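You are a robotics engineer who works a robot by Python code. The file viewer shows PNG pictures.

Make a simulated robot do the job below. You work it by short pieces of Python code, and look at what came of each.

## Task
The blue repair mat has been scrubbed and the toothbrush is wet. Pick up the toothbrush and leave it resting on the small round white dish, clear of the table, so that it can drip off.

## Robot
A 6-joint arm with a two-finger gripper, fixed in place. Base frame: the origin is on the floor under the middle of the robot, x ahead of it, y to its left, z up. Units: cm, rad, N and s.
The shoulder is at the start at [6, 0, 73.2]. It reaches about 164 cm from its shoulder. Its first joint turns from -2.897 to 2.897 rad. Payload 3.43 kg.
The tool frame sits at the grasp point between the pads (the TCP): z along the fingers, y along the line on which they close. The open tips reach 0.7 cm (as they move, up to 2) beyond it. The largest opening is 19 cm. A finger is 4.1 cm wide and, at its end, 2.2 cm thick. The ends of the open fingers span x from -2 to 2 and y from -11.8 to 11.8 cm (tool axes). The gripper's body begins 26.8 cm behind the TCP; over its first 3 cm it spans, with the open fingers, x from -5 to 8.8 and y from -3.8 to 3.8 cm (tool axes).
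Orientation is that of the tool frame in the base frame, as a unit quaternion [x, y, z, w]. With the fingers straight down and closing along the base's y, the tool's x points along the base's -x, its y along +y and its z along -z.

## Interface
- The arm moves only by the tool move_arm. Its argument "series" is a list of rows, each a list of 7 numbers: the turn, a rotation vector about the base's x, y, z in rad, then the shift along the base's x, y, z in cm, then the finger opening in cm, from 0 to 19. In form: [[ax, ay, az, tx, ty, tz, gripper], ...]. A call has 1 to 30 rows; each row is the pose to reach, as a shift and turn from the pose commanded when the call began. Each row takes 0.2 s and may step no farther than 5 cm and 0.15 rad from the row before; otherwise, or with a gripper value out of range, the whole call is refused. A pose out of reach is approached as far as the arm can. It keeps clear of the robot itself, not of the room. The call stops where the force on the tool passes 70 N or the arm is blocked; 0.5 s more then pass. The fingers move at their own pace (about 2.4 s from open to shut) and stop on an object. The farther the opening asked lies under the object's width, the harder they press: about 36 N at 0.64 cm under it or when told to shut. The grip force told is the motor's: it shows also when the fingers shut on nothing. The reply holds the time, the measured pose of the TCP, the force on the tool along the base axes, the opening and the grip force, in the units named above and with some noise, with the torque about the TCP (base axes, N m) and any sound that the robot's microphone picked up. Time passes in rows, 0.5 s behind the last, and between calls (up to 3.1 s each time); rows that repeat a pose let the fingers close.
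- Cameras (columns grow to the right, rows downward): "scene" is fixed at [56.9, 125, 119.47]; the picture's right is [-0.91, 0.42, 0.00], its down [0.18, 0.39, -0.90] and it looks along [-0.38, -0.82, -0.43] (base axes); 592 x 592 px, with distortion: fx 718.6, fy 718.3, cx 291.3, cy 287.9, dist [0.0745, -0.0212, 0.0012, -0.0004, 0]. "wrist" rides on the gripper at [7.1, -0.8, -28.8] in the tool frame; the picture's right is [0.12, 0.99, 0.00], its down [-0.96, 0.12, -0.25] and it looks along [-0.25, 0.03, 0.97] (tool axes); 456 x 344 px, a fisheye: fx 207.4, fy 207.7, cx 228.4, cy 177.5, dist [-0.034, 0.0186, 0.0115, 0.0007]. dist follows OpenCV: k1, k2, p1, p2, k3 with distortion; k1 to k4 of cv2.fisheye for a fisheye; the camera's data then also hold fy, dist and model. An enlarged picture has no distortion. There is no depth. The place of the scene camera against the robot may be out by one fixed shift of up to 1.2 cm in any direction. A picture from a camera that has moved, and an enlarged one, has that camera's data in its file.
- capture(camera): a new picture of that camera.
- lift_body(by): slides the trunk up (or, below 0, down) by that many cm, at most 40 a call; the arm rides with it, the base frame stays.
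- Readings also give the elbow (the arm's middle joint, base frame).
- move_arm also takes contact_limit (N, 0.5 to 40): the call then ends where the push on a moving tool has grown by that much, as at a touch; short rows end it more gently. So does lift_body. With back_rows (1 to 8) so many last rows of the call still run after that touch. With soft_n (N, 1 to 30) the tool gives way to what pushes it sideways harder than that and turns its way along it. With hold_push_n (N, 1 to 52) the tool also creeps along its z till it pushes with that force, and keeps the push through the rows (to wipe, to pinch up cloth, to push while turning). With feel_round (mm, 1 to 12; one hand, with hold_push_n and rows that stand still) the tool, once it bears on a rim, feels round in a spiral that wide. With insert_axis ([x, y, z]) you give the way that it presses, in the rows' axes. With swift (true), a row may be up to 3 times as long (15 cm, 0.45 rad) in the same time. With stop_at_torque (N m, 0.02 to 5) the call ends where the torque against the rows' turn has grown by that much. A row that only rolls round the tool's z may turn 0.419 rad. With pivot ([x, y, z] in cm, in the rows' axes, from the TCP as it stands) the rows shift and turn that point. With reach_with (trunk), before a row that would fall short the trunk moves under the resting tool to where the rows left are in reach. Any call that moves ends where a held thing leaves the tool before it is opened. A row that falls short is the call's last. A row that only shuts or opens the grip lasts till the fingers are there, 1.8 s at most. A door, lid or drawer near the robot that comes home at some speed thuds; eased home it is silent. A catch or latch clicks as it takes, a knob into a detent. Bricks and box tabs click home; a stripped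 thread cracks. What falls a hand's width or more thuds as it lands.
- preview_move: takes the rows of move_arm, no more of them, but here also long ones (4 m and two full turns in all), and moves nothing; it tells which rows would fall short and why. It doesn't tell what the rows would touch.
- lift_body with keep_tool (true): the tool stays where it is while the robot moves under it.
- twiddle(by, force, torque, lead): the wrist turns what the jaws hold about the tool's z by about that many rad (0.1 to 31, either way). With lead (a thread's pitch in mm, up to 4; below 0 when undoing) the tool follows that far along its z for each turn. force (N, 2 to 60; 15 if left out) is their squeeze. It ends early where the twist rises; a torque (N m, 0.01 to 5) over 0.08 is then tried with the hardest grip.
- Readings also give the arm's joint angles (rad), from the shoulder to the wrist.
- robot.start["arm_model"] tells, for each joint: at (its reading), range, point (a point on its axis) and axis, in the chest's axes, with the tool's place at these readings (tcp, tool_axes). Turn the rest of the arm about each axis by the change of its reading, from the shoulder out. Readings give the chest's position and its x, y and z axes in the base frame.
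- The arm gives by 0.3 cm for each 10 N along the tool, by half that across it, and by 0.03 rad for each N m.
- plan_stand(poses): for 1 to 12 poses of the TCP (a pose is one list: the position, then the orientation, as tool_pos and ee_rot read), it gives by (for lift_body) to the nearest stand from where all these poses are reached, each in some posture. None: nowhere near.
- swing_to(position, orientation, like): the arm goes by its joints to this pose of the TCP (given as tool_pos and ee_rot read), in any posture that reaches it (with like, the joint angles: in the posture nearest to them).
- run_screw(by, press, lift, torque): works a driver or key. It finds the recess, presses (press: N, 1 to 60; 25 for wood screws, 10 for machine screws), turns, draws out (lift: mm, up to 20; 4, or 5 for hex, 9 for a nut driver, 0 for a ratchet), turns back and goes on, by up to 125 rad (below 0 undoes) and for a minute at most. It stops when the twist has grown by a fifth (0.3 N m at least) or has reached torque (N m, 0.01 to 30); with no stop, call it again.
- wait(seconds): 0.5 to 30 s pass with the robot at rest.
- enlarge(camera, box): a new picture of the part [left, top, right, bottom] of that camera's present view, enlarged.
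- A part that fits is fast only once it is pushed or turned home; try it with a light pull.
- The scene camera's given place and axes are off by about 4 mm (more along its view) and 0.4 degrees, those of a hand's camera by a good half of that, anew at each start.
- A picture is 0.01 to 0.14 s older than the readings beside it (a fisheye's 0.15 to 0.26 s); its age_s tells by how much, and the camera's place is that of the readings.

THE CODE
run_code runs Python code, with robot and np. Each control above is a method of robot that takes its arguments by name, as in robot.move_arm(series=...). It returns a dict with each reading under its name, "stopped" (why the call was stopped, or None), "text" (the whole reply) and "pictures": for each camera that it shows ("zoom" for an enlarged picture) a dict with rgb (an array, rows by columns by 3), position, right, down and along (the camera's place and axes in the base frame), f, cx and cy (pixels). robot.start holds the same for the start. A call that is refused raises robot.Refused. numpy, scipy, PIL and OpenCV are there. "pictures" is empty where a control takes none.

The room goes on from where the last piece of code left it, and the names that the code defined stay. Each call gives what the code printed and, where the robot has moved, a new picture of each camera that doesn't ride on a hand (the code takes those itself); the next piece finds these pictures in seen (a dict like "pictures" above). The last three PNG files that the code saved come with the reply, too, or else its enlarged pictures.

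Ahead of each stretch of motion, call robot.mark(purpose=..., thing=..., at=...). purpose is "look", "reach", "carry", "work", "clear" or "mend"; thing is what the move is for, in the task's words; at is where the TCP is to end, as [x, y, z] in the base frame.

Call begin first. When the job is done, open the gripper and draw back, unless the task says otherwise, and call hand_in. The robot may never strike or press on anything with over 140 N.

Request:
begin()

```text
The code runs in /workdir/runs/start0.
time: 0.0
tool_pos: [20.07, 82.08, 95.59]
ee_rot: [0.0, 1.0, 0.0, 0.0]
wrist_force: [-0.4, 0.8, 0.3]
moment: [0.02, -0.01, 0.03]
width: 18.99
grasp_force: 0.0
joint angles: [-1.401, 0.398, 0.0, 1.257, 0.0, 1.487, 1.401]
elbow: [11.56, 31.39, 136.47]
trunk travel left (down, up): [-10.7, 13.3]
chest position: [-0.02, 0.08, 73.21]
chest axes: [[1.0, 0.0, 0.0], [0.0, 1.0, -0.0004], [0.0, 0.0004, 1.0]]
at 0 s; pictures: scene
```

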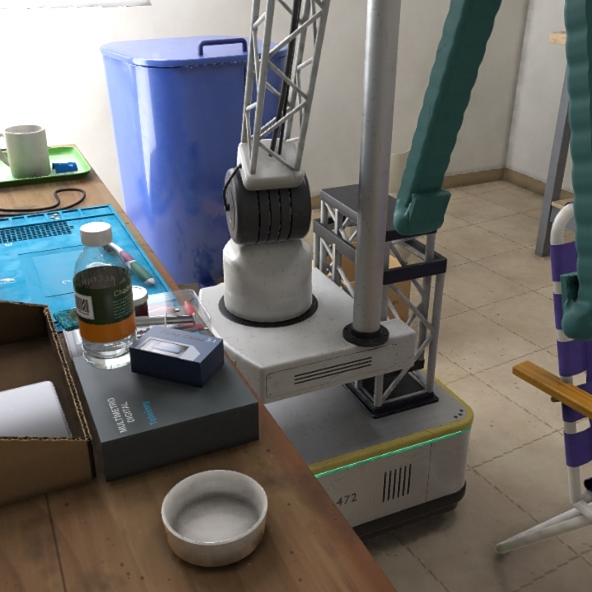

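```python
from PIL import Image
import json
print(robot.start.keys())
print(robot.start['arm_model'])
s=robot.start['pictures']['scene']
print({k:v for k,v in s.items() if k!='rgb'})
w=robot.capture(camera='wrist')
print(w['text'])
p=w['pictures']['wrist']
print({k:v for k,v in p.items() if k!='rgb'})
Image.fromarray(p['rgb']).resize((912,688),Image.LANCZOS).save('w0.png')
z=robot.enlarge(camera='scene',box=[60,200,220,360])
Image.fromarray(z['pictures']['zoom']['rgb']).save('z0.png')
print({k:v for k,v in z['pictures']['zoom'].items() if k!='rgb'})
z1=robot.enlarge(camera='scene',box=[140,440,290,590])
Image.fromarray(z1['pictures']['zoom']['rgb']).save('z1.png')
```

```text
dict_keys(['stopped', 'text', 'time', 'tool_pos', 'ee_rot', 'wrist_force', 'moment', 'width', 'grasp_force', 'joint angles', 'elbow', 'trunk travel left (down, up)', 'chest position', 'chest axes', 'pictures', 'arm_model'])
{'at': [-1.40115, 0.39776, 0.0, 1.25629, 0.0, 1.48754, 1.40115], 'range': [[-2.86234, 2.86234], [-1.46608, 2.05949], [0.0, 0.0], [0.03491, 2.56563], [-2.86234, 2.86234], [-2.00713, 2.00713], [-3.00197, 3.00197]], 'point': [[6.0, -0.02, -21.43], [6.0, -0.03, 0.01], [7.39, 8.07, 19.58], [11.37, 31.28, 63.42], [14.19, 47.78, 66.8], [20.05, 82.0, 63.92], [20.05, 82.01, 56.92]], 'axis': [[0.0, 0.0004, -1.0], [-0.9856, 0.1688, 0.0001], [0.0, 0.0, 0.0], [-0.9856, 0.1688, 0.0001], [0.1682, 0.9823, -0.0827], [-0.9856, 0.1688, 0.0], [0.0001, 0.0006, -1.0]], 'slides': [False, False, False, False, False, False, False], 'tcp': [20.06, 82.03, 22.42], 'tool_axes': [[-1.0, -0.0001, -0.0001], [-0.0001, 1.0, 0.0006], [0.0001, 0.0006, -1.0]]}
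{'position': array([ 56.9 , 125.  , 119.47]), 'right': array([-0.9096,  0.4154,  0.    ]), 'down': array([ 0.1782,  0.3902, -0.9033]), 'along': array([-0.3752, -0.8217, -0.429 ]), 'f': 718.6, 'cx': 291.3, 'cy': 287.9, 'fy': 718.3, 'dist': array([ 0.0745, -0.0212,  0.0012, -0.0004,  0.    ]), 'model': 'radial', 'age_s': 0.04}
taken
{'position': array([ 12.96,  81.26, 124.35]), 'right': array([-1.204e-01,  9.928e-01,  1.000e-04]), 'down': array([0.962 , 0.1166, 0.2471]), 'along': array([ 0.2452,  0.0298, -0.969 ]), 'f': 207.4, 'cx': 228.4, 'cy': 177.5, 'fy': 207.7, 'dist': array([-0.034 ,  0.0186,  0.0115,  0.0007]), 'model': 'fisheye', 'age_s': 0.203}
{'position': array([ 56.9 , 125.  , 119.47]), 'right': array([-0.9096,  0.4154,  0.    ]), 'down': array([ 0.1782,  0.3902, -0.9033]), 'along': array([-0.3752, -0.8217, -0.429 ]), 'f': 2661.7, 'cx': 852.8, 'cy': 325.3, 'age_s': 0.04}
at 0 s; pictures: w0.png, z0.png, z1.png
```

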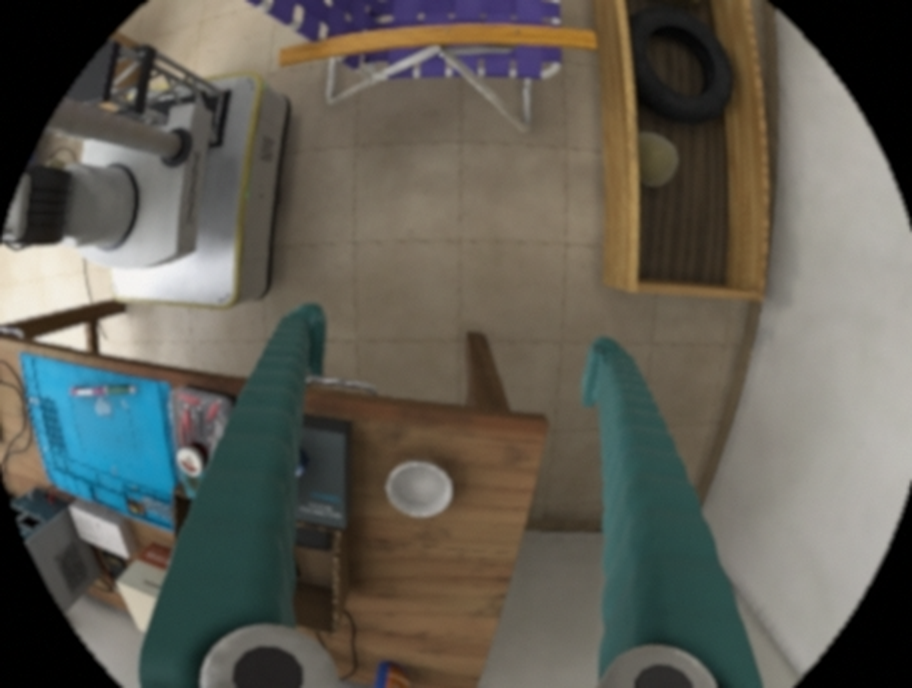

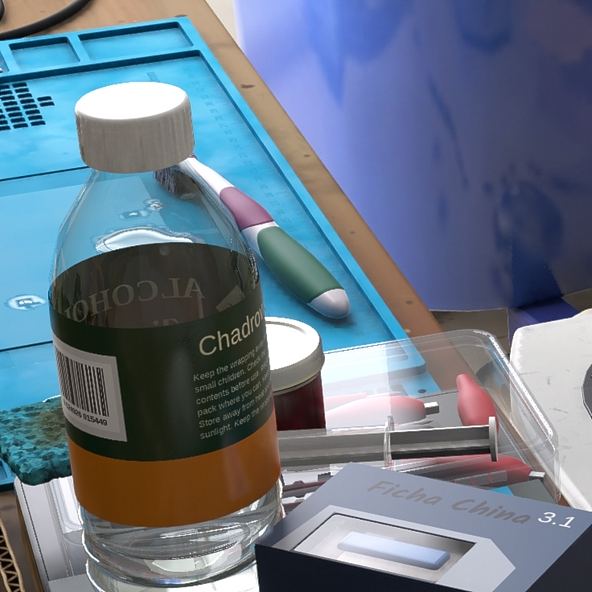

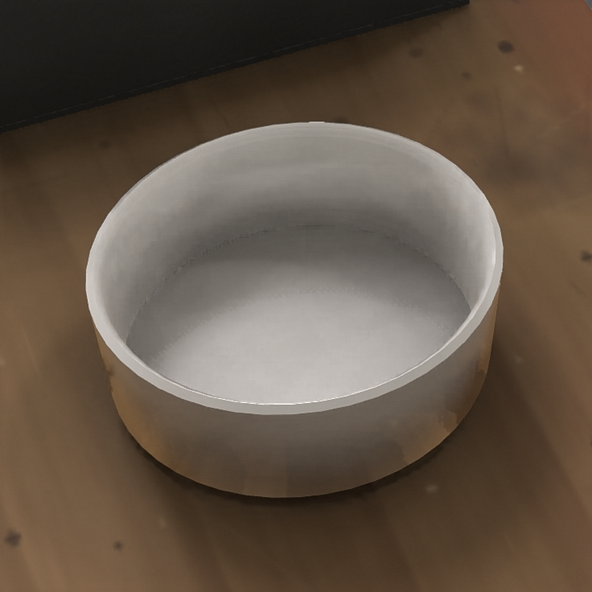

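```python
import cv2
def ray(p,u,v):
    K=np.array([[p['f'],0,p['cx']],[0,p.get('fy',p['f']),p['cy']],[0,0,1.]])
    pt=np.array([[[u,v]]],float)
    m=p.get('model')
    if m=='fisheye': n=cv2.fisheye.undistortPoints(pt,K,np.array(p['dist']))[0,0]
    elif m=='radial': n=cv2.undistortPoints(pt,K,np.array(p['dist']))[0,0]
    else: n=np.array([(u-p['cx'])/p['f'],(v-p['cy'])/p.get('fy',p['f'])])
    d=n[0]*np.array(p['right'])+n[1]*np.array(p['down'])+np.array(p['along'])
    return np.array(p['position'],float),d/np.linalg.norm(d)
def proj(p,X):
    X=np.atleast_2d(np.array(X,float))-p['position']
    c=np.stack([X@p['right'],X@p['down'],X@p['along']],1)
    K=np.array([[p['f'],0,p['cx']],[0,p.get('fy',p['f']),p['cy']],[0,0,1.]])
    m=p.get('model')
    if m=='fisheye': return cv2.fisheye.projectPoints(c[None],np.zeros(3),np.zeros(3),K,np.array(p['dist']))[0][0]
    return cv2.projectPoints(c,np.zeros(3),np.zeros(3),K,np.array(p['dist']) if m=='radial' else None)[0][:,0]
def tri(*rs):
    A=np.zeros((3,3));b=np.zeros(3)
    for o,d in rs:
        M=np.eye(3)-np.outer(d,d);A+=M;b+=M@o
    X=np.linalg.solve(A,b)
    return X,[float(np.linalg.norm(np.cross(X-o,d))) for o,d in rs]
def onz(p,u,v,z):
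    o,d=ray(p,u,v);return o+d*(z-o[2])/d[2]
W0=p;S=s;Z0=z['pictures']['zoom'];Z1=z1['pictures']['zoom']
WZ0=robot.enlarge(camera='wrist',box=[10,160,110,260])['pictures']['zoom']
WZ1=robot.enlarge(camera='wrist',box=[170,205,250,285])['pictures']['zoom']
for n,q in (('wz0',WZ0),('wz1',WZ1)):
    print({k:v for k,v in q.items() if k!='rgb'},q['rgb'].shape)
    Image.fromarray(q['rgb']).save(n+'.png')
```

```text
{'position': array([ 12.96,  81.26, 124.35]), 'right': array([-1.204e-01,  9.928e-01,  1.000e-04]), 'down': array([0.962 , 0.1166, 0.2471]), 'along': array([ 0.2452,  0.0298, -0.969 ]), 'f': 363.9, 'cx': 692.9, 'cy': 122.6, 'age_s': 0.203} (456, 456, 3)
{'position': array([ 12.96,  81.26, 124.35]), 'right': array([-1.204e-01,  9.928e-01,  1.000e-04]), 'down': array([0.962 , 0.1166, 0.2471]), 'along': array([ 0.2452,  0.0298, -0.969 ]), 'f': 989.8, 'cx': 330.2, 'cy': -132.2, 'age_s': 0.203} (456, 456, 3)
at 0 s; pictures: wz0.png, wz1.png
```

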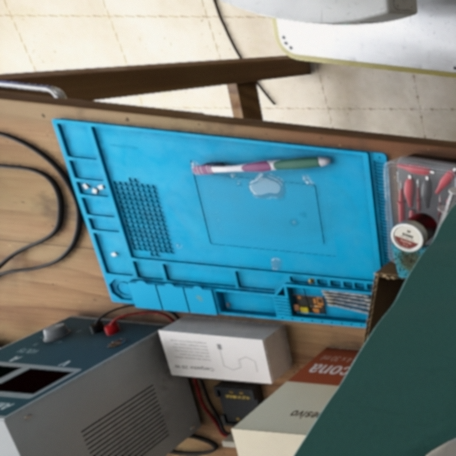

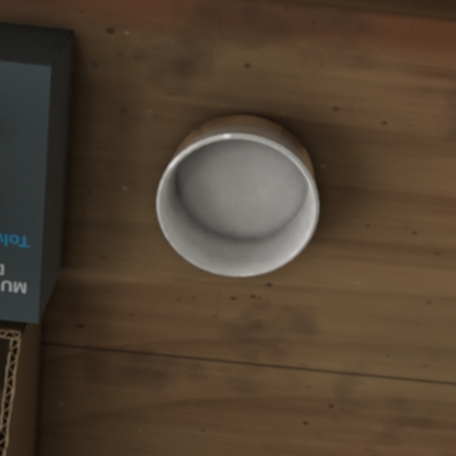

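```python
print('end',tri(ray(Z0,338,308),ray(WZ0,330,161)))
print('green end',tri(ray(Z0,321,292),ray(WZ0,318,162)))
print('purple mid',tri(ray(Z0,246,208),ray(WZ0,256,167)))
print('mat corner',tri(ray(Z0,186,17),ray(WZ0,53,119)))
print('dish rim centre',tri(ray(Z1,295,265),ray(WZ1,238,205)))
from scipy.optimize import least_squares
rimS=[(86,285),(120,200),(200,143),(315,122),(420,146),(480,195),(503,252),(480,320),(400,385),(275,414),(170,392),(110,345)]
rimW=[(156,203),(170,163),(200,140),(232,133),(270,141),(305,170),(320,208),(305,250),(275,270),(240,277),(200,268),(168,240)]
def res(x):
    r=[]
    for q,pts in((Z1,rimS),(WZ1,rimW)):
        for u,v in pts:
            P=onz(q,u,v,x[2]);r.append(np.hypot(P[0]-x[0],P[1]-x[1])-x[3])
    return r
f=least_squares(res,[50,80,75,4]);print(f.x,np.round(f.fun,2))
WZ2=robot.enlarge(camera='wrist',box=[28,172,76,220])['pictures']['zoom']
Image.fromarray(WZ2['rgb']).resize((912,912),Image.LANCZOS).save('wz2.png')
Z2=robot.enlarge(camera='scene',box=[85,220,165,300])['pictures']['zoom']
Image.fromarray(Z2['rgb']).save('z2.png')
```

```text
end (array([36.58698363, 33.26372165, 76.57899782]), [0.02139430093920799, 0.021394300939218028])
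green end (array([36.86276127, 31.72722396, 76.68251355]), [0.04887928263411928, 0.048879282634110476])
purple mid (array([38.04622039, 24.37383863, 77.65829192]), [0.145367317977458, 0.1453673179774403])
mat corner (array([34.82266366, -2.67651597, 76.83538205]), [0.019866968943662505, 0.01986696894365975])
dish rim centre (array([43.58160638, 80.18474632, 77.65437973]), [0.2177134861264689, 0.2177134861264476])
[43.62468075 80.2267457  77.81855693  4.32457307] [-0.22 -0.26 -0.16 -0.08  0.    0.09  0.24  0.23  0.19  0.12 -0.04 -0.17
  0.21  0.11  0.   -0.1  -0.26 -0.36 -0.14  0.03  0.04  0.12  0.2   0.21]
at 0 s; pictures: wz2.png, z2.png
```

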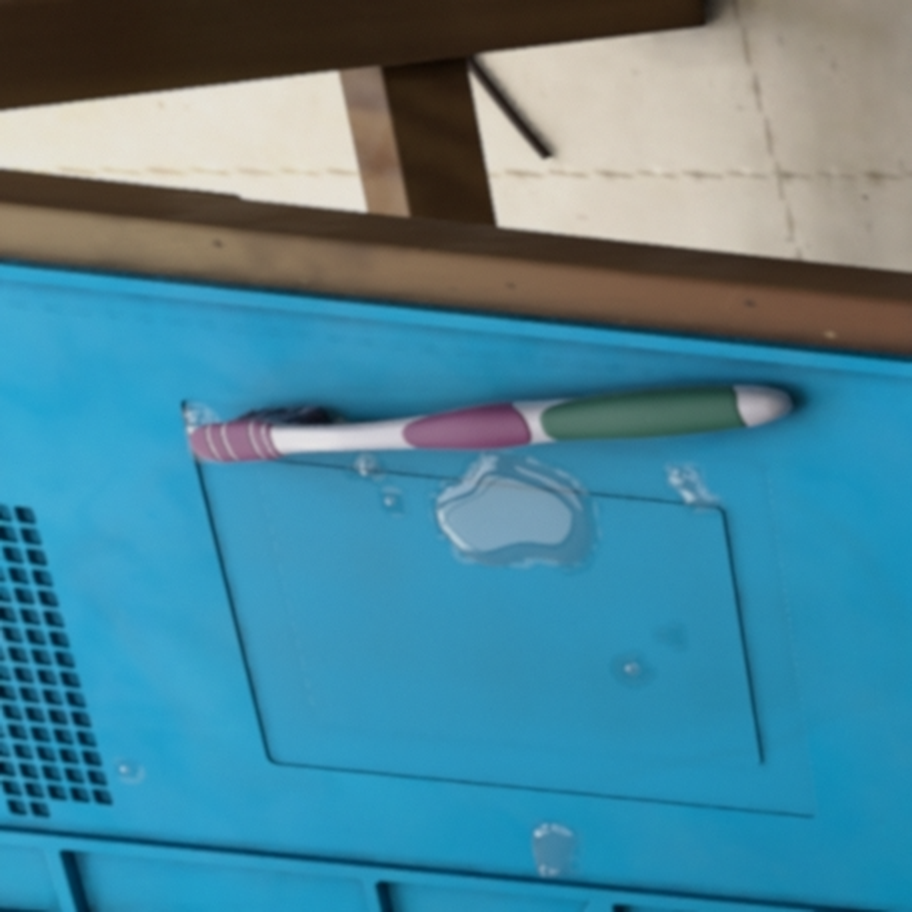

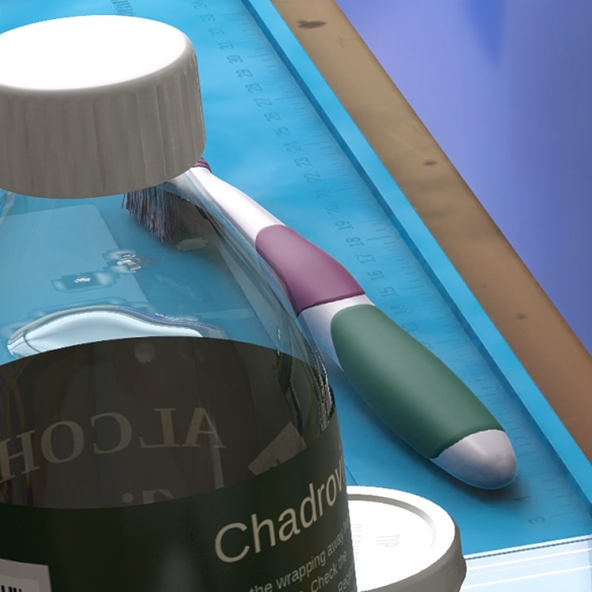

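```python
print('box corner top',tri(ray(S,258,403),ray(WZ1,51,66)))
print('box corner bottom',tri(ray(S,259,439),ray(WZ1,75,31)))
print('box corner2 top',tri(ray(S,101,444),ray(WZ1,39,322)))
for zz in (78,79): 
    b=onz(S,109,352,zz);print('bottle base',b)
    o,d=ray(S,96,228);t=np.dot(b[:2]-o[:2],d[:2])/np.dot(d[:2],d[:2]);print(' top',o+t*d)
print('green/white',tri(ray(Z2,470,440),ray(WZ2,738/2,407/2)))
print('purple/white',tri(ray(Z2,335,299),ray(WZ2,527/2,424/2)))
print('purple tip',tri(ray(Z2,268,226),ray(WZ2,403/2,435/2)))
print('head start',tri(ray(Z2,196,166),ray(WZ2,274/2,440/2)))
for zz in (77,77.5,78,78.5): print(zz,onz(WZ2,190/2,443/2,zz))
from scipy.spatial.transform import Rotation as R
def smooth(n):
    t=np.arange(1,n+1)/n
    return t*t*(3-2*t)
P0=np.array(robot.start['tool_pos'])
H=np.array([37.5,27.0,87.0])
rows=[]
n=20
for i,t in enumerate(smooth(n)):
    xy=(H-P0)[:2]*t
    tz=np.clip((t-0.55)/0.45,0,1)**2
    rows.append([0,0,np.radians(-81)*t,xy[0],xy[1],(H-P0)[2]*tz,max(5.0,19-14*(i+1)/12)])
print(robot.preview_move(series=rows)['text'])
```

```text
box corner top (array([35.75057652, 70.3759467 , 79.48136891]), [0.26019301720379884, 0.2601930172038077])
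box corner bottom (array([35.75368786, 70.48449094, 75.26154154]), [0.2352118797920869, 0.23521187979207614])
box corner2 top (array([50.67668124, 70.41261447, 79.44226975]), [0.16302534352619924, 0.163025343526181])
bottle base [46.31291613 52.34634689 78.        ]
 top [46.06047607 52.3840291  92.86614524]
bottle base [46.56821114 54.0983038  79.        ]
 top [46.32185837 54.13507735 93.50766573]
green/white (array([36.73654546, 31.93499165, 76.71463284]), [0.12114738382229052, 0.12114738382227501])
purple/white (array([37.81936914, 25.92644864, 77.44931913]), [0.044041079068150524, 0.04404107906813671])
purple tip (array([38.39517726, 22.59115984, 77.90055382]), [0.07461781663995581, 0.07461781663994307])
head start (array([39.03617859, 18.57544025, 77.88865568]), [0.10034107787086465, 0.1003410778708584])
77 [40.05725395 14.54192916 77.        ]
77.5 [39.7711161  15.24644945 77.5       ]
78 [39.48497826 15.95096973 78.        ]
78.5 [39.19884041 16.65549001 78.5       ]
would fall short: row 3, 4, 5, 6, 7, 8, 9, 10, 11, 12, 13, 14, 15, 16, 17, 18, 19, 20 (row 3: the arm would meet the robot's body; short by 2.2 cm and 0.052 rad; another posture of the arm reaches the last pose; with reach_with the robot looks for a place from which the rows are in reach)
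at 0 s; pictures: scene
```

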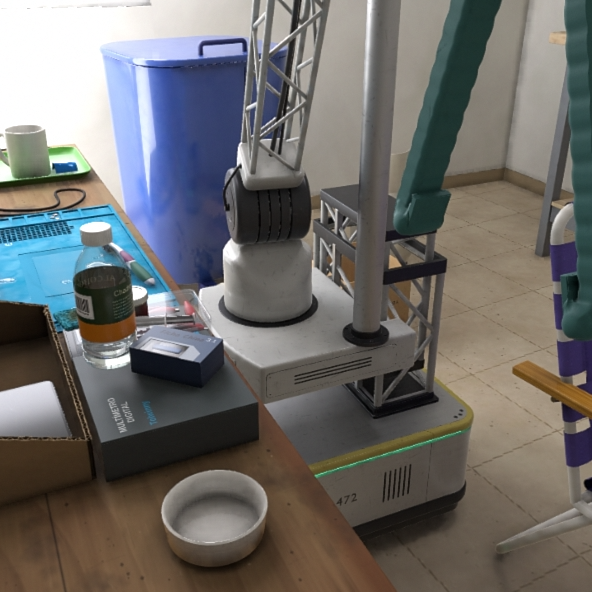

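```python
def pv(pts):
    rows=[[0,0,np.radians(a),*(np.array(P)-P0),g] for P,a,g in pts]
    print(pts,'->',robot.preview_move(series=rows)['text'])
pv([([20.07,79,95.6],0,19)])
pv([([25,82,95.6],0,19)])
pv([([30,78,95.6],-10,15),([36,65,96],-30,8),([37,50,96],-55,5),([37.5,35,93],-75,5),([37.5,27,87],-81,5),([37.5,27,77.5],-81,5)])
pv([([35,80,95.6],-10,15),([42,65,99],-30,8),([42,50,99],-55,5),([39,35,93],-75,5),([37.5,27,87],-81,5),([37.5,27,77.5],-81,5)])
print(robot.plan_stand(poses=[[37.5,27,77.5,*(R.from_euler('z',-81,degrees=True)*R.from_quat([0,1,0,0])).as_quat()],[43.6,80.2,80,0,1,0,0]]))
```

```text
[([20.07, 79, 95.6], 0, 19)] -> would fall short: row 1 (row 1: the arm would meet the robot's body; short by 2.1 cm and 0.0 rad; no clear posture reaches the last pose from here; it does with the tool turned by [-0.262, 0.0, 0.0] rad about the base axes; with reach_with the robot looks for a place from which the rows are in reach)
[([25, 82, 95.6], 0, 19)] -> every row is in reach
[([30, 78, 95.6], -10, 15), ([36, 65, 96], -30, 8), ([37, 50, 96], -55, 5), ([37.5, 35, 93], -75, 5), ([37.5, 27, 87], -81, 5), ([37.5, 27, 77.5], -81, 5)] -> would fall short: row 2, 3, 4, 5, 6 (row 2: the arm would meet the robot's body; short by 7.9 cm and 0.192 rad; another posture of the arm reaches the last pose; with reach_with the robot looks for a place from which the rows are in reach)
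[([35, 80, 95.6], -10, 15), ([42, 65, 99], -30, 8), ([42, 50, 99], -55, 5), ([39, 35, 93], -75, 5), ([37.5, 27, 87], -81, 5), ([37.5, 27, 77.5], -81, 5)] -> every row is in reach
{'stopped': None, 'text': 'by: 10.0', 'by': 10.0, 'pictures': {}}
at 0 s; pictures: scene
```

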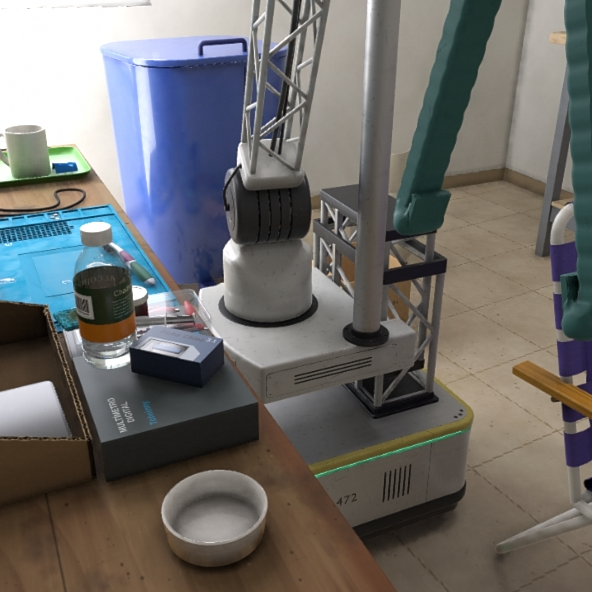

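```python
from scipy.interpolate import PchipInterpolator, CubicSpline
def curve(way,n,ramp=0.25):
    # way: rows [x,y,z,yaw_deg,grip]; returns n samples with a soft start and end
    way=np.array(way,float)
    d=np.r_[0,np.cumsum(np.linalg.norm(np.diff(way[:,:3],axis=0),axis=1))]
    f=PchipInterpolator(d,way)
    t=(np.arange(n)+0.5)/n
    v=np.minimum(1,np.minimum(t,1-t)/ramp);v=np.sin(v*np.pi/2)
    s_=np.cumsum(v)/v.sum()*d[-1]
    return f(s_)
def torows(samples,start):
    return [[0,0,float(np.radians(q[3]-start[3])),*[float(a) for a in q[:3]-np.array(start[:3])],float(np.clip(q[4],0,19))] for q in samples]
st=[*P0,0,19]
way=[st,[33,78,98,-10,14],[41,66,100,-28,8],[41.5,52,100,-50,5],[39,37,96,-72,5],[37.6,26.8,87,-80,5]]
sm=curve(way,22);rows=torows(sm,st)
print(np.round(sm,1))
print(np.linalg.norm(np.diff(sm[:,:3],axis=0),axis=1).max(),np.radians(np.abs(np.diff(sm[:,3])).max()))
print(robot.preview_move(series=rows)['text'])
more=np.array([[37.6,26.8,77.5,-80,5],[37.8,28,88,-80,1],[39.5,38,98,-70,1],[41.5,52,101,-50,1],[43,68,98,-28,1],[43.6,80,86,-15,1],[43.6,80,80,-15,1]])
print(robot.preview_move(series=rows+torows(more,st))['text'])
```

```text
[[ 20.7  82.   95.7  -0.3  18.8]
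 [ 22.5  81.9  96.   -1.2  18.2]
 [ 25.3  81.3  96.5  -2.8  17.3]
 [ 28.5  80.3  97.1  -5.2  16.1]
 [ 31.7  78.8  97.7  -8.4  14.7]
 [ 34.6  76.8  98.4 -12.2  13.1]
 [ 37.4  73.8  99.1 -16.8  11.3]
 [ 39.8  70.2  99.7 -21.9   9.6]
 [ 41.   66.4 100.  -27.4   8.1]
 [ 41.2  62.6 100.  -33.3   7. ]
 [ 41.4  58.6 100.  -39.7   5.9]
 [ 41.5  54.5 100.  -46.2   5.1]
 [ 41.5  50.5  99.9 -52.3   5. ]
 [ 41.   46.6  99.3 -58.6   5. ]
 [ 40.2  42.7  98.2 -64.7   5. ]
 [ 39.4  39.   96.9 -69.8   5. ]
 [ 38.8  35.6  95.3 -73.4   5. ]
 [ 38.4  32.6  93.2 -76.2   5. ]
 [ 38.   30.1  90.9 -78.2   5. ]
 [ 37.8  28.3  88.8 -79.4   5. ]
 [ 37.6  27.2  87.5 -79.9   5. ]
 [ 37.6  26.8  87.  -80.    5. ]]
4.386764644096459 0.1128200003237366
every row is in reach
every row is in reach
at 0 s; pictures: scene
```

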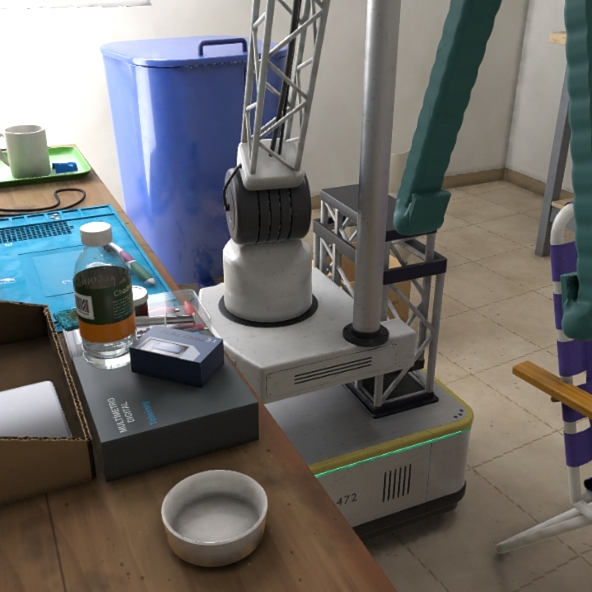

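```python
way[-1]=[37.6,26.8,85,-80,5]
sm=curve(way,22);rows=torows(sm,st)
assert 'every row' in robot.preview_move(series=rows)['text']
robot.mark(purpose='reach',thing='toothbrush',at=[37.6,26.8,78])
r=robot.move_arm(series=rows);print(r['text'])
cmd=np.array(way[-1],float)
W1=robot.capture(camera='wrist')['pictures']['wrist']
Image.fromarray(W1['rgb']).resize((912,688),Image.LANCZOS).save('w1.png')
c=proj(W1,[[38,25,77]])[0];print(c)
WZ3=robot.enlarge(camera='wrist',box=[int(c[0]-70),int(c[1]-70),int(c[0]+70),int(c[1]+70)])['pictures']['zoom']
Image.fromarray(WZ3['rgb']).resize((912,912),Image.LANCZOS).save('wz3.png')
```

```text
time: 4.9
tool_pos: [37.54, 26.64, 84.97]
ee_rot: [0.641, 0.767, 0.0, -0.001]
wrist_force: [-0.7, 0.2, 0.4]
moment: [-0.01, -0.03, -0.03]
width: 5.04
grasp_force: 0.0
joint angles: [-0.7, -0.168, 0.0, 2.175, 0.002, 1.134, 2.089]
elbow: [0.58, -4.42, 143.79]
joints allow a turn about the tool's z of: [0.873, -5.061]
trunk travel left (down, up): [-10.7, 13.3]
chest position: [-0.02, 0.06, 73.21]
chest axes: [[1.0, 0.0, 0.0], [0.0, 1.0, -0.0001], [0.0, 0.0001, 1.0]]
[227.38588039 174.52816263]
at 5 s; pictures: scene, w1.png, wz3.png
```

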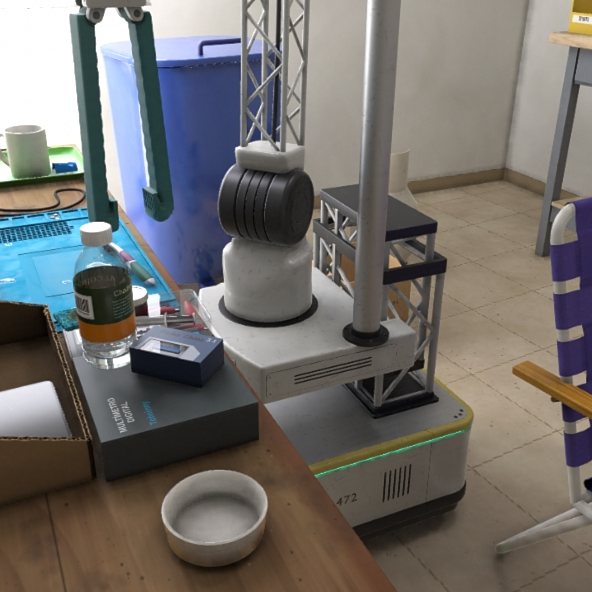

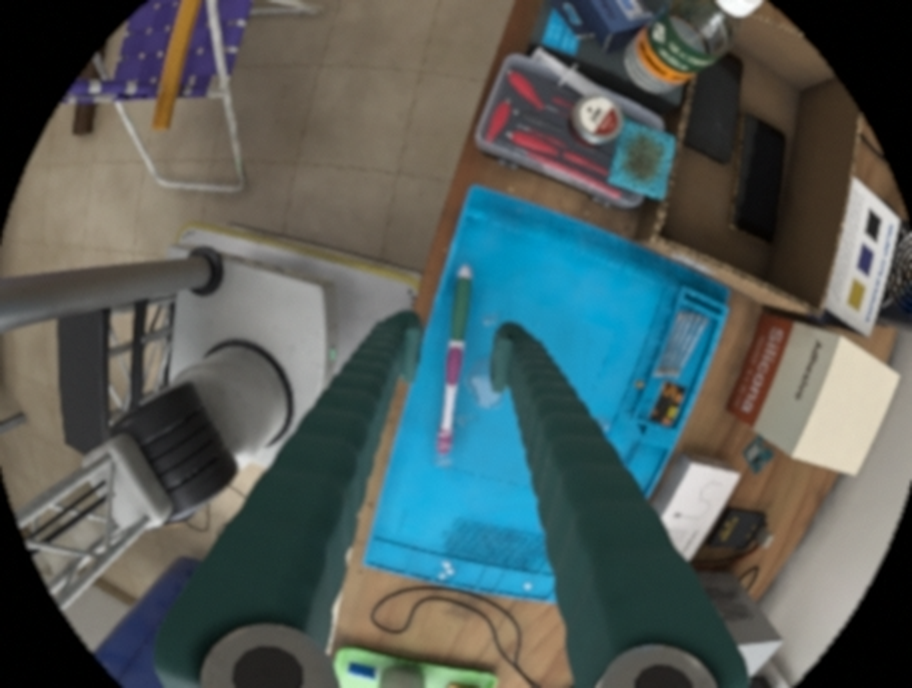

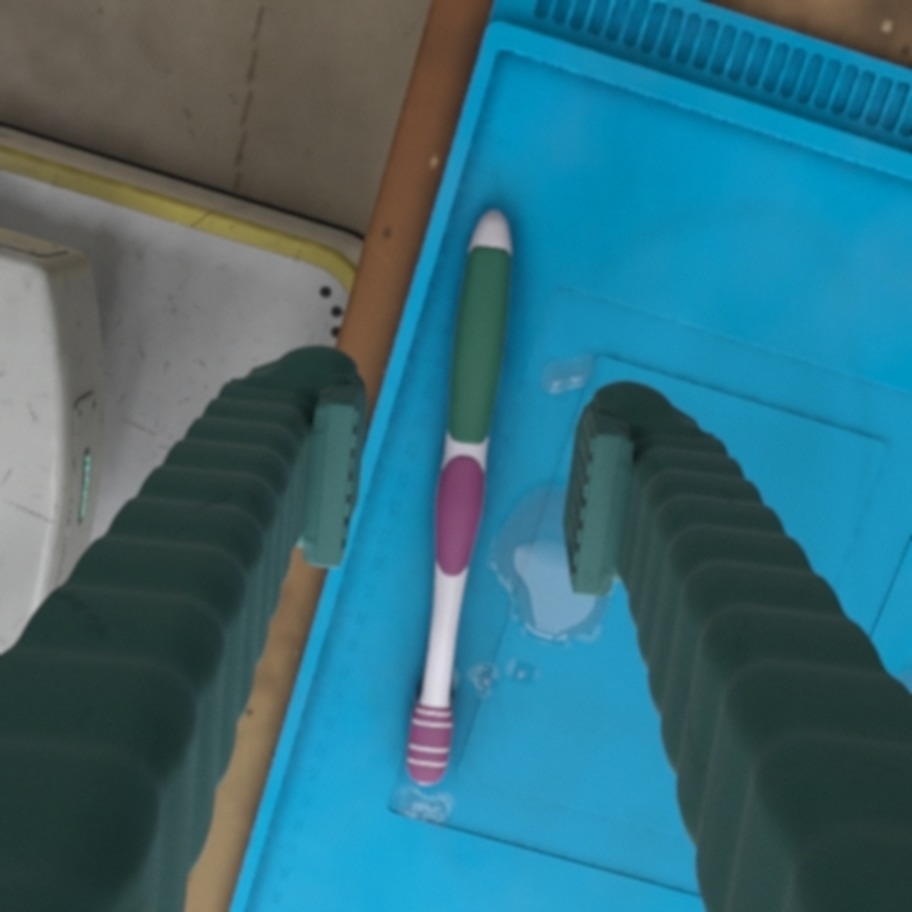

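```python
def h(q,u,v): return ray(q,(u+.5)/2-.5,(v+.5)/2-.5)
for n,a,b,c_ in [('tail',(494,210),(793,404),None),('green/white',(490,247),(738,407),(470,440)),('green tip',(467,442),(541,422),(350,307)),('purple/white',(464,456),(527,424),(335,299)),('purple tip',(451,575),(403,435),(268,226)),('head start',(433,705),(274,440),(196,166)),('head tip',(426,785),(190,443),None),
  ('rect corner A',(597,354),(722,508),None),('rect corner B',(886,440),(763,765),None),('rect corner C',(389,808),(183,402),None),('spot1',(387,232),(750,303),(521,317)),('spot2',(434,161),(830,334),None),('spot3',(247,713),(218,243),(310,24))]:
    X,e=tri(h(WZ3,*a),h(WZ2,*b));print(n,np.round(X,2),np.round(e,2),end=' ')
    if c_: X,e=tri(h(WZ3,*a),ray(Z2,*c_));print('| scene',np.round(X,2),np.round(e,2),end='')
    print()
for n,a,b in [('g',(456,335),(504,341)),('waist',(446,445),(487,450)),('p',(436,505),(483,511)),('neck',(429,640),(455,643)),('head',(408,750),(450,754))]:
    print(n,np.linalg.norm(onz(WZ3,a[0]/2,a[1]/2,77)-onz(WZ3,b[0]/2,b[1]/2,77)))
Z3=robot.enlarge(camera='scene',box=[75,160,185,270])['pictures']['zoom']
im=Z3['rgb'].copy()
T=np.array(r['tool_pos']);Rm=R.from_quat(r['ee_rot']).as_matrix()
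for sy in(-2.5,2.5):
  for dz in (0,1,2):
    a,b=proj(Z3,[T+Rm@[-2,sy,dz],T+Rm@[2,sy,dz]])
    cv2.line(im,tuple(int(x) for x in a),tuple(int(x) for x in b),(255,0,0),1)
Image.fromarray(im).resize((1000,1000),Image.LANCZOS).save('z3.png')
```

```text
tail [36.86 32.56 75.79] [0.12 0.12] 
green/white [36.96 31.47 76.43] [0.02 0.02] | scene [36.76 31.51 76.43] [0.19 0.19]
green tip [38.01 25.68 76.92] [0. 0.] | scene [37.75 25.81 77.19] [0.25 0.25]
purple/white [38.08 25.26 76.96] [0.03 0.03] | scene [37.86 25.35 77.2 ] [0.18 0.18]
purple tip [38.8  21.55 77.19] [0.04 0.04] | scene [38.47 21.74 77.55] [0.27 0.27]
head start [39.59 17.09 76.94] [0.07 0.07] | scene [39.13 17.4  77.44] [0.35 0.35]
head tip [40.16 14.18 76.76] [0.02 0.02] 
rect corner A [41.23 29.26 75.28] [0.05 0.05] 
rect corner B [50.97 29.37 75.25] [0.08 0.08] 
rect corner C [39.43 12.3  75.4 ] [0.09 0.09] 
spot1 [33.88 30.92 75.09] [0.06 0.06] | scene [34.6  30.99 78.51] [0.63 0.63]
spot2 [34.65 33.37 75.08] [0.06 0.06] 
spot3 [33.85 14.15 75.1 ] [0.1 0.1] | scene [34.88 16.09 79.52] [0.93 0.93]
g 1.4454826350888195
waist 1.2619932287373532
p 1.46601284348146
neck 0.8328303990655013
head 1.3747292093819417
at 5 s; pictures: z3.png
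```

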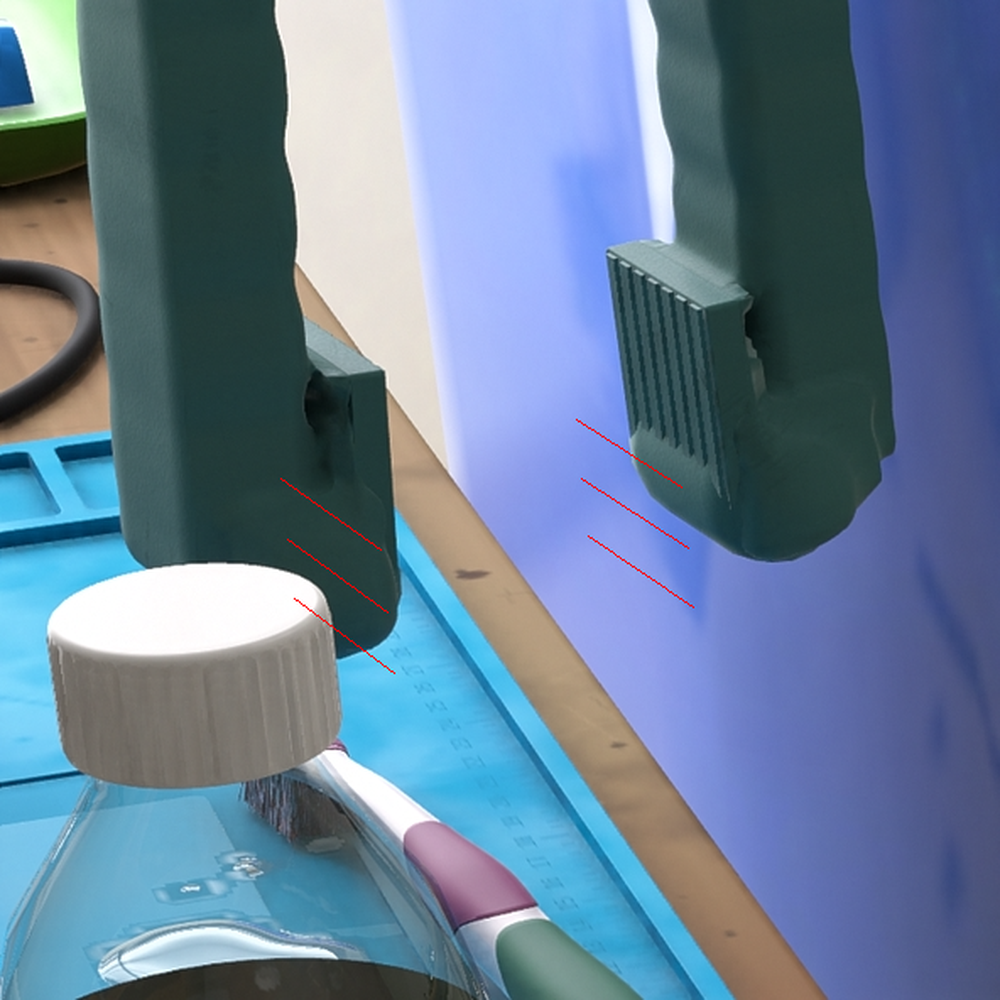

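```python
k=592/1000
def g3(u,v): return ((u+.5)*k-.5,(v+.5)*k-.5)
# pad top inner corners in wrist zoom -> tool frame using known y=+-2.52
for n,(u,v),sy in [('L near',(363,405),-2.52),('L far',(340,567),-2.52),('R near',(597,433),2.52),('R far',(577,590),2.52)]:
    o,d=h(WZ3,u,v);o=Rm.T@(o-T);d=Rm.T@d
    print(n,[np.round(o+d*(zz-o[2])/d[2],2) for zz in (-4,-3)])
for n,a,b in [('L near',(363,405),(703,309)),('L far',(340,567),(607,249)),('R near',(597,433),(385,371))]:
    X,e=tri(h(WZ3,*a),ray(Z3,*g3(*b)));print(n,np.round(Rm.T@(X-T),2),np.round(e,2))
pts=[([36.96,31.47,76.43],Z2,(478,431)),([38.08,25.26,76.96],Z2,(342,297)),([38.8,21.55,77.19],Z2,(270,225)),([33.88,30.92,75.09],Z3,g3(729,933)),([33.85,14.15,75.1],Z3,g3(470,574))]
for X,q,uv in pts: print(np.round(proj(q,[X])[0]),np.round(uv), np.round((proj(q,[X])[0]-uv)/q['f']*np.dot(np.array(X)-q['position'],q['along']),2))
Z4=robot.enlarge(camera='scene',box=[130,175,185,230])['pictures']['zoom']
a=(255*(Z4['rgb']/255.)**0.6).astype(np.uint8)
Image.fromarray(a).save('z4.png')
WZ4=robot.enlarge(camera='wrist',box=[185,135,275,225])['pictures']['zoom']
a=(255*(WZ4['rgb']/255.)**0.7).astype(np.uint8)
Image.fromarray(a).resize((912,912),Image.LANCZOS).save('wz4.png')
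```

```text
L near [array([ 2.14, -2.25, -4.  ]), array([ 1.94, -2.31, -3.  ])]
L far [array([-1.37, -2.38, -4.  ]), array([-1.72, -2.45, -3.  ])]
R near [array([ 2.14,  2.58, -4.  ]), array([ 1.94,  2.71, -3.  ])]
R far [array([-1.28,  2.66, -4.  ]), array([-1.62,  2.79, -3.  ])]
L near [ 2.08 -2.66 -2.9 ] [0.38 0.38]
L far [-1.6  -2.75 -2.92] [0.33 0.33]
R near [ 2.05  2.45 -2.92] [0.29 0.29]
[449. 442.] [478 431] [-0.55  0.21]
[315. 310.] [342 297] [-0.54  0.26]
[238. 241.] [270 225] [-0.66  0.33]
[491. 661.] [431. 552.] [1.62 2.96]
[342. 450.] [278. 340.] [1.97 3.39]
at 5 s; pictures: z4.png, wz4.png
```

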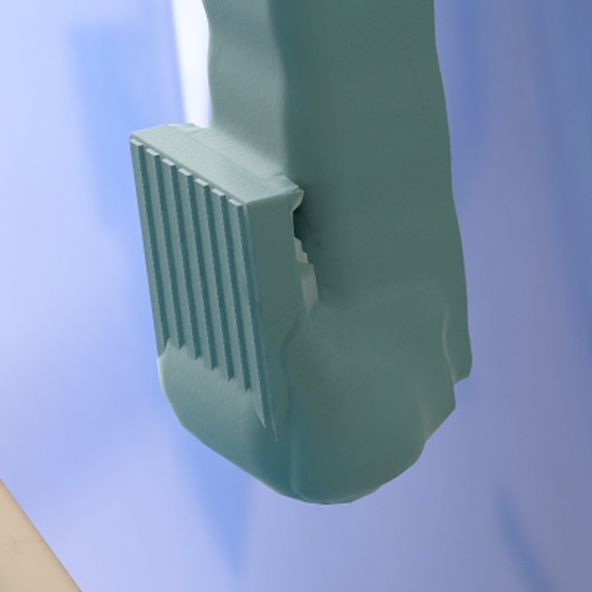

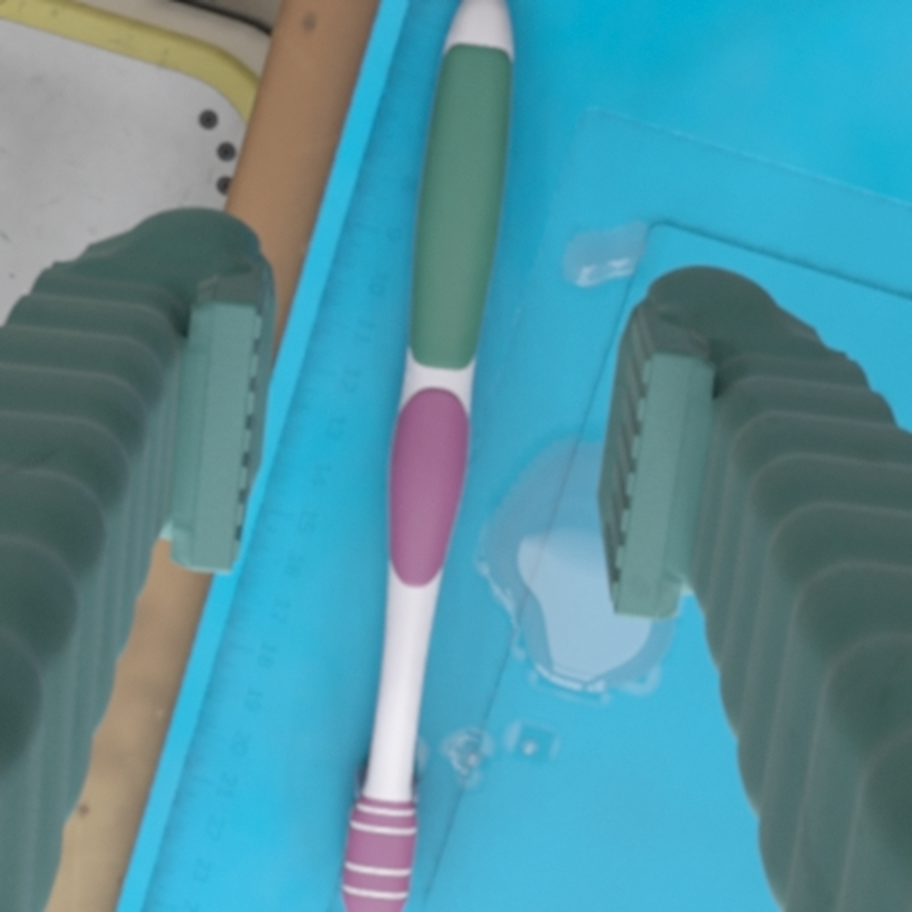

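```python
for uv in [(408,0),(381,0),(330,225),(304,222),(292,335),(278,300)]:
    print(uv,np.round(onz(WZ4,uv[0]/2,uv[1]/2,75.6),2))
print('mat corner far',tri(ray(W1,364/2,564/2),ray(WZ0,53,119)))
Z5=robot.enlarge(camera='scene',box=[110,245,170,305])['pictures']['zoom']
Image.fromarray(Z5['rgb']).resize((1000,1000),Image.LANCZOS).save('z5.png')
WZ5=robot.enlarge(camera='wrist',box=[200,85,280,165])['pictures']['zoom']
Image.fromarray(WZ5['rgb']).resize((912,912),Image.LANCZOS).save('wz5.png')
for zz in (75.3,75.6,75.9):
  print(zz,[np.round(onz(WZ2,u/2,v/2,zz),2) for u,v in [(600,320),(600,330),(600,340)]])
```

```text
(408, 0) [35.5  31.82 75.6 ]
(381, 0) [35.02 31.68 75.6 ]
(330, 225) [35.3 27.4 75.6]
(304, 222) [34.82 27.31 75.6 ]
(292, 335) [35.2  25.14 75.6 ]
(278, 300) [34.76 25.72 75.6 ]
mat corner far (array([35.3400784 , -4.77820957, 75.69769881]), [0.04257427464565153, 0.04257427464562439])
75.3 [array([35.03, 26.27, 75.3 ]), array([35.38, 26.22, 75.3 ]), array([35.73, 26.17, 75.3 ])]
75.6 [array([34.89, 26.61, 75.6 ]), array([35.24, 26.56, 75.6 ]), array([35.59, 26.5 , 75.6 ])]
75.9 [array([34.76, 26.94, 75.9 ]), array([35.1 , 26.89, 75.9 ]), array([35.45, 26.84, 75.9 ])]
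at 5 s; pictures: z5.png, wz5.png
```

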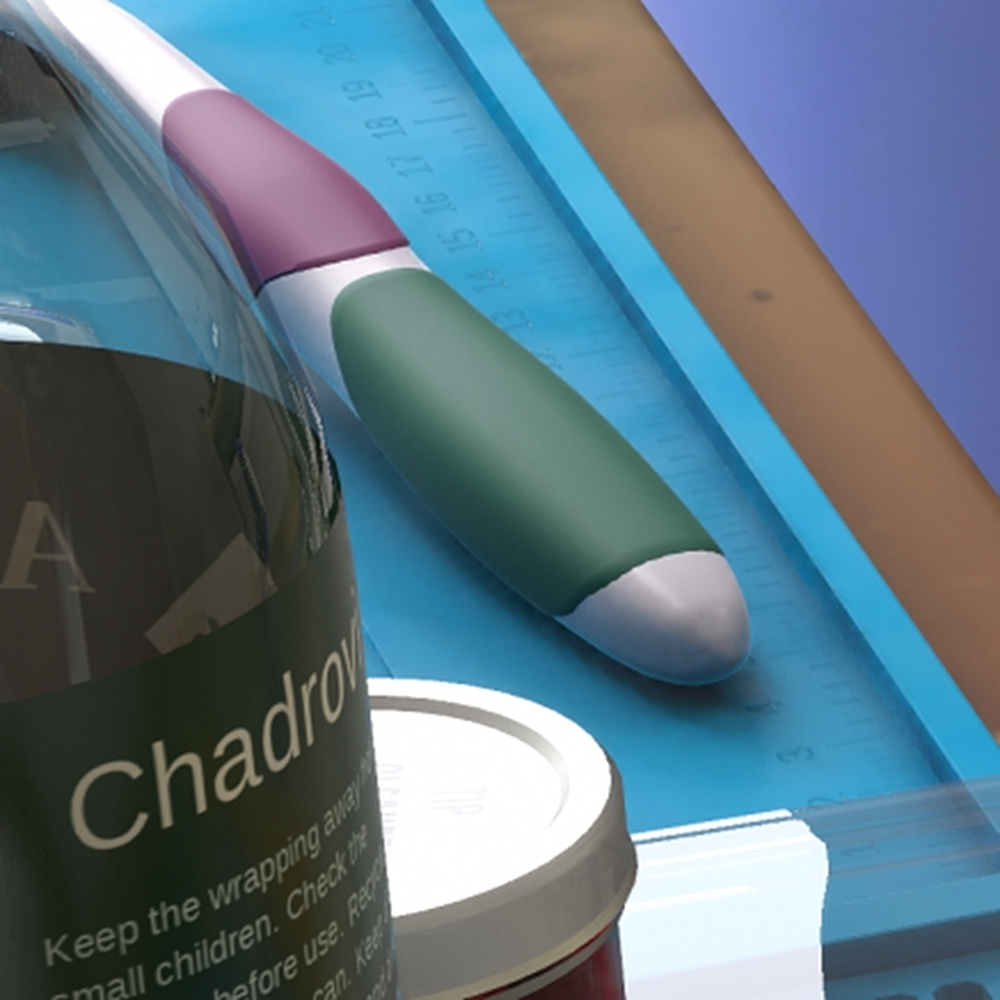

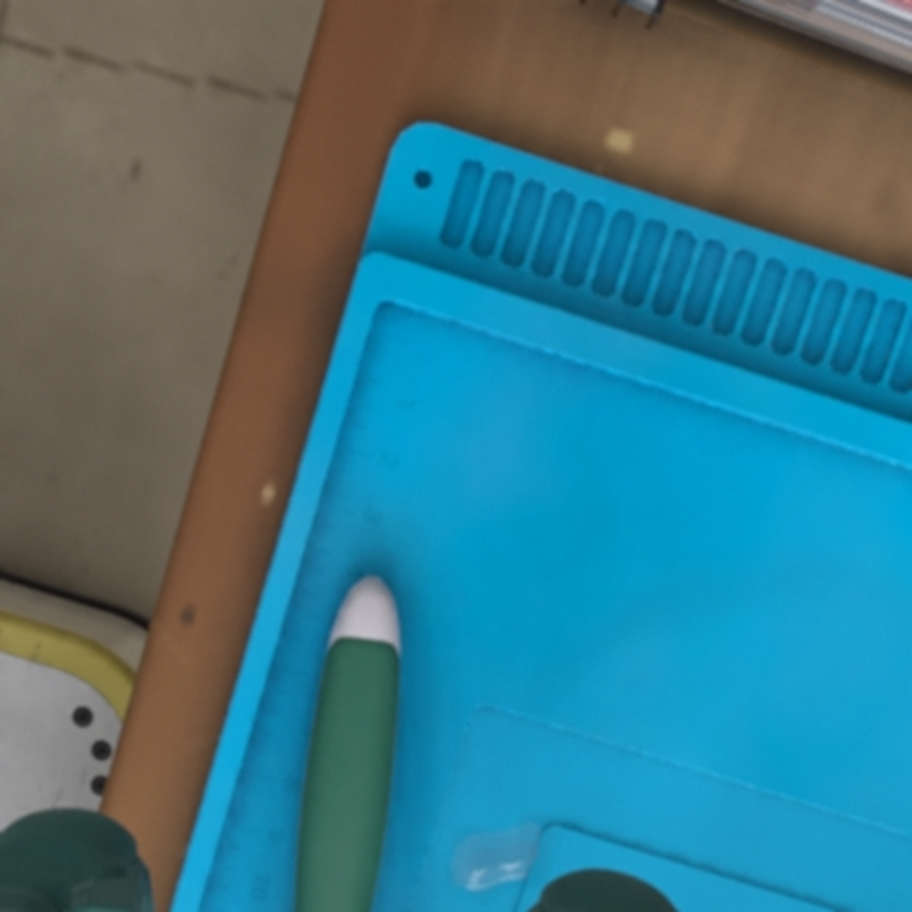

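```python
G=[38.03,24.9,77.45,-80,2.6]
sm=curve([cmd,[37.95,25.3,81.5,-80,3.0],G],16,ramp=0.15)
robot.mark(purpose='reach',thing='toothbrush',at=G[:3])
r=robot.move_arm(series=torows(sm,cmd),contact_limit=4);print(r['text'],r['stopped'])
cmd=np.array(G)
WZ6=robot.enlarge(camera='wrist',box=[160,110,300,250])['pictures']['zoom']
Image.fromarray(WZ6['rgb']).resize((912,912),Image.LANCZOS).save('wz6.png')
Z6=robot.enlarge(camera='scene',box=[90,220,180,310])['pictures']['zoom']
Image.fromarray(Z6['rgb']).resize((1000,1000),Image.LANCZOS).save('z6.png')
```

```text
time: 9.2
tool_pos: [38.12, 24.92, 77.66]
ee_rot: [0.642, 0.767, -0.001, -0.001]
wrist_force: [0.0, -0.2, 0.7]
moment: [0.02, 0.04, -0.02]
width: 2.65
grasp_force: 0.0
joint angles: [-0.661, -0.127, 0.0, 2.295, -0.002, 0.976, 2.058]
elbow: [2.74, -2.64, 143.62]
joints allow a turn about the tool's z of: [0.873, -5.061]
trunk travel left (down, up): [-10.7, 13.3]
chest position: [-0.02, 0.06, 73.21]
chest axes: [[1.0, 0.0, 0.0], [0.0, 1.0, -0.0001], [0.0, 0.0001, 1.0]]
stopped in row 16: the force on the tool changed by as much as was asked; the commanded pose now lies on the row's line, as far along as the tool got stopped in row 16: the force on the tool changed by as much as was asked; the commanded pose now lies on the row's line, as far along as the tool got
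at 9 s; pictures: scene, wz6.png, z6.png
```

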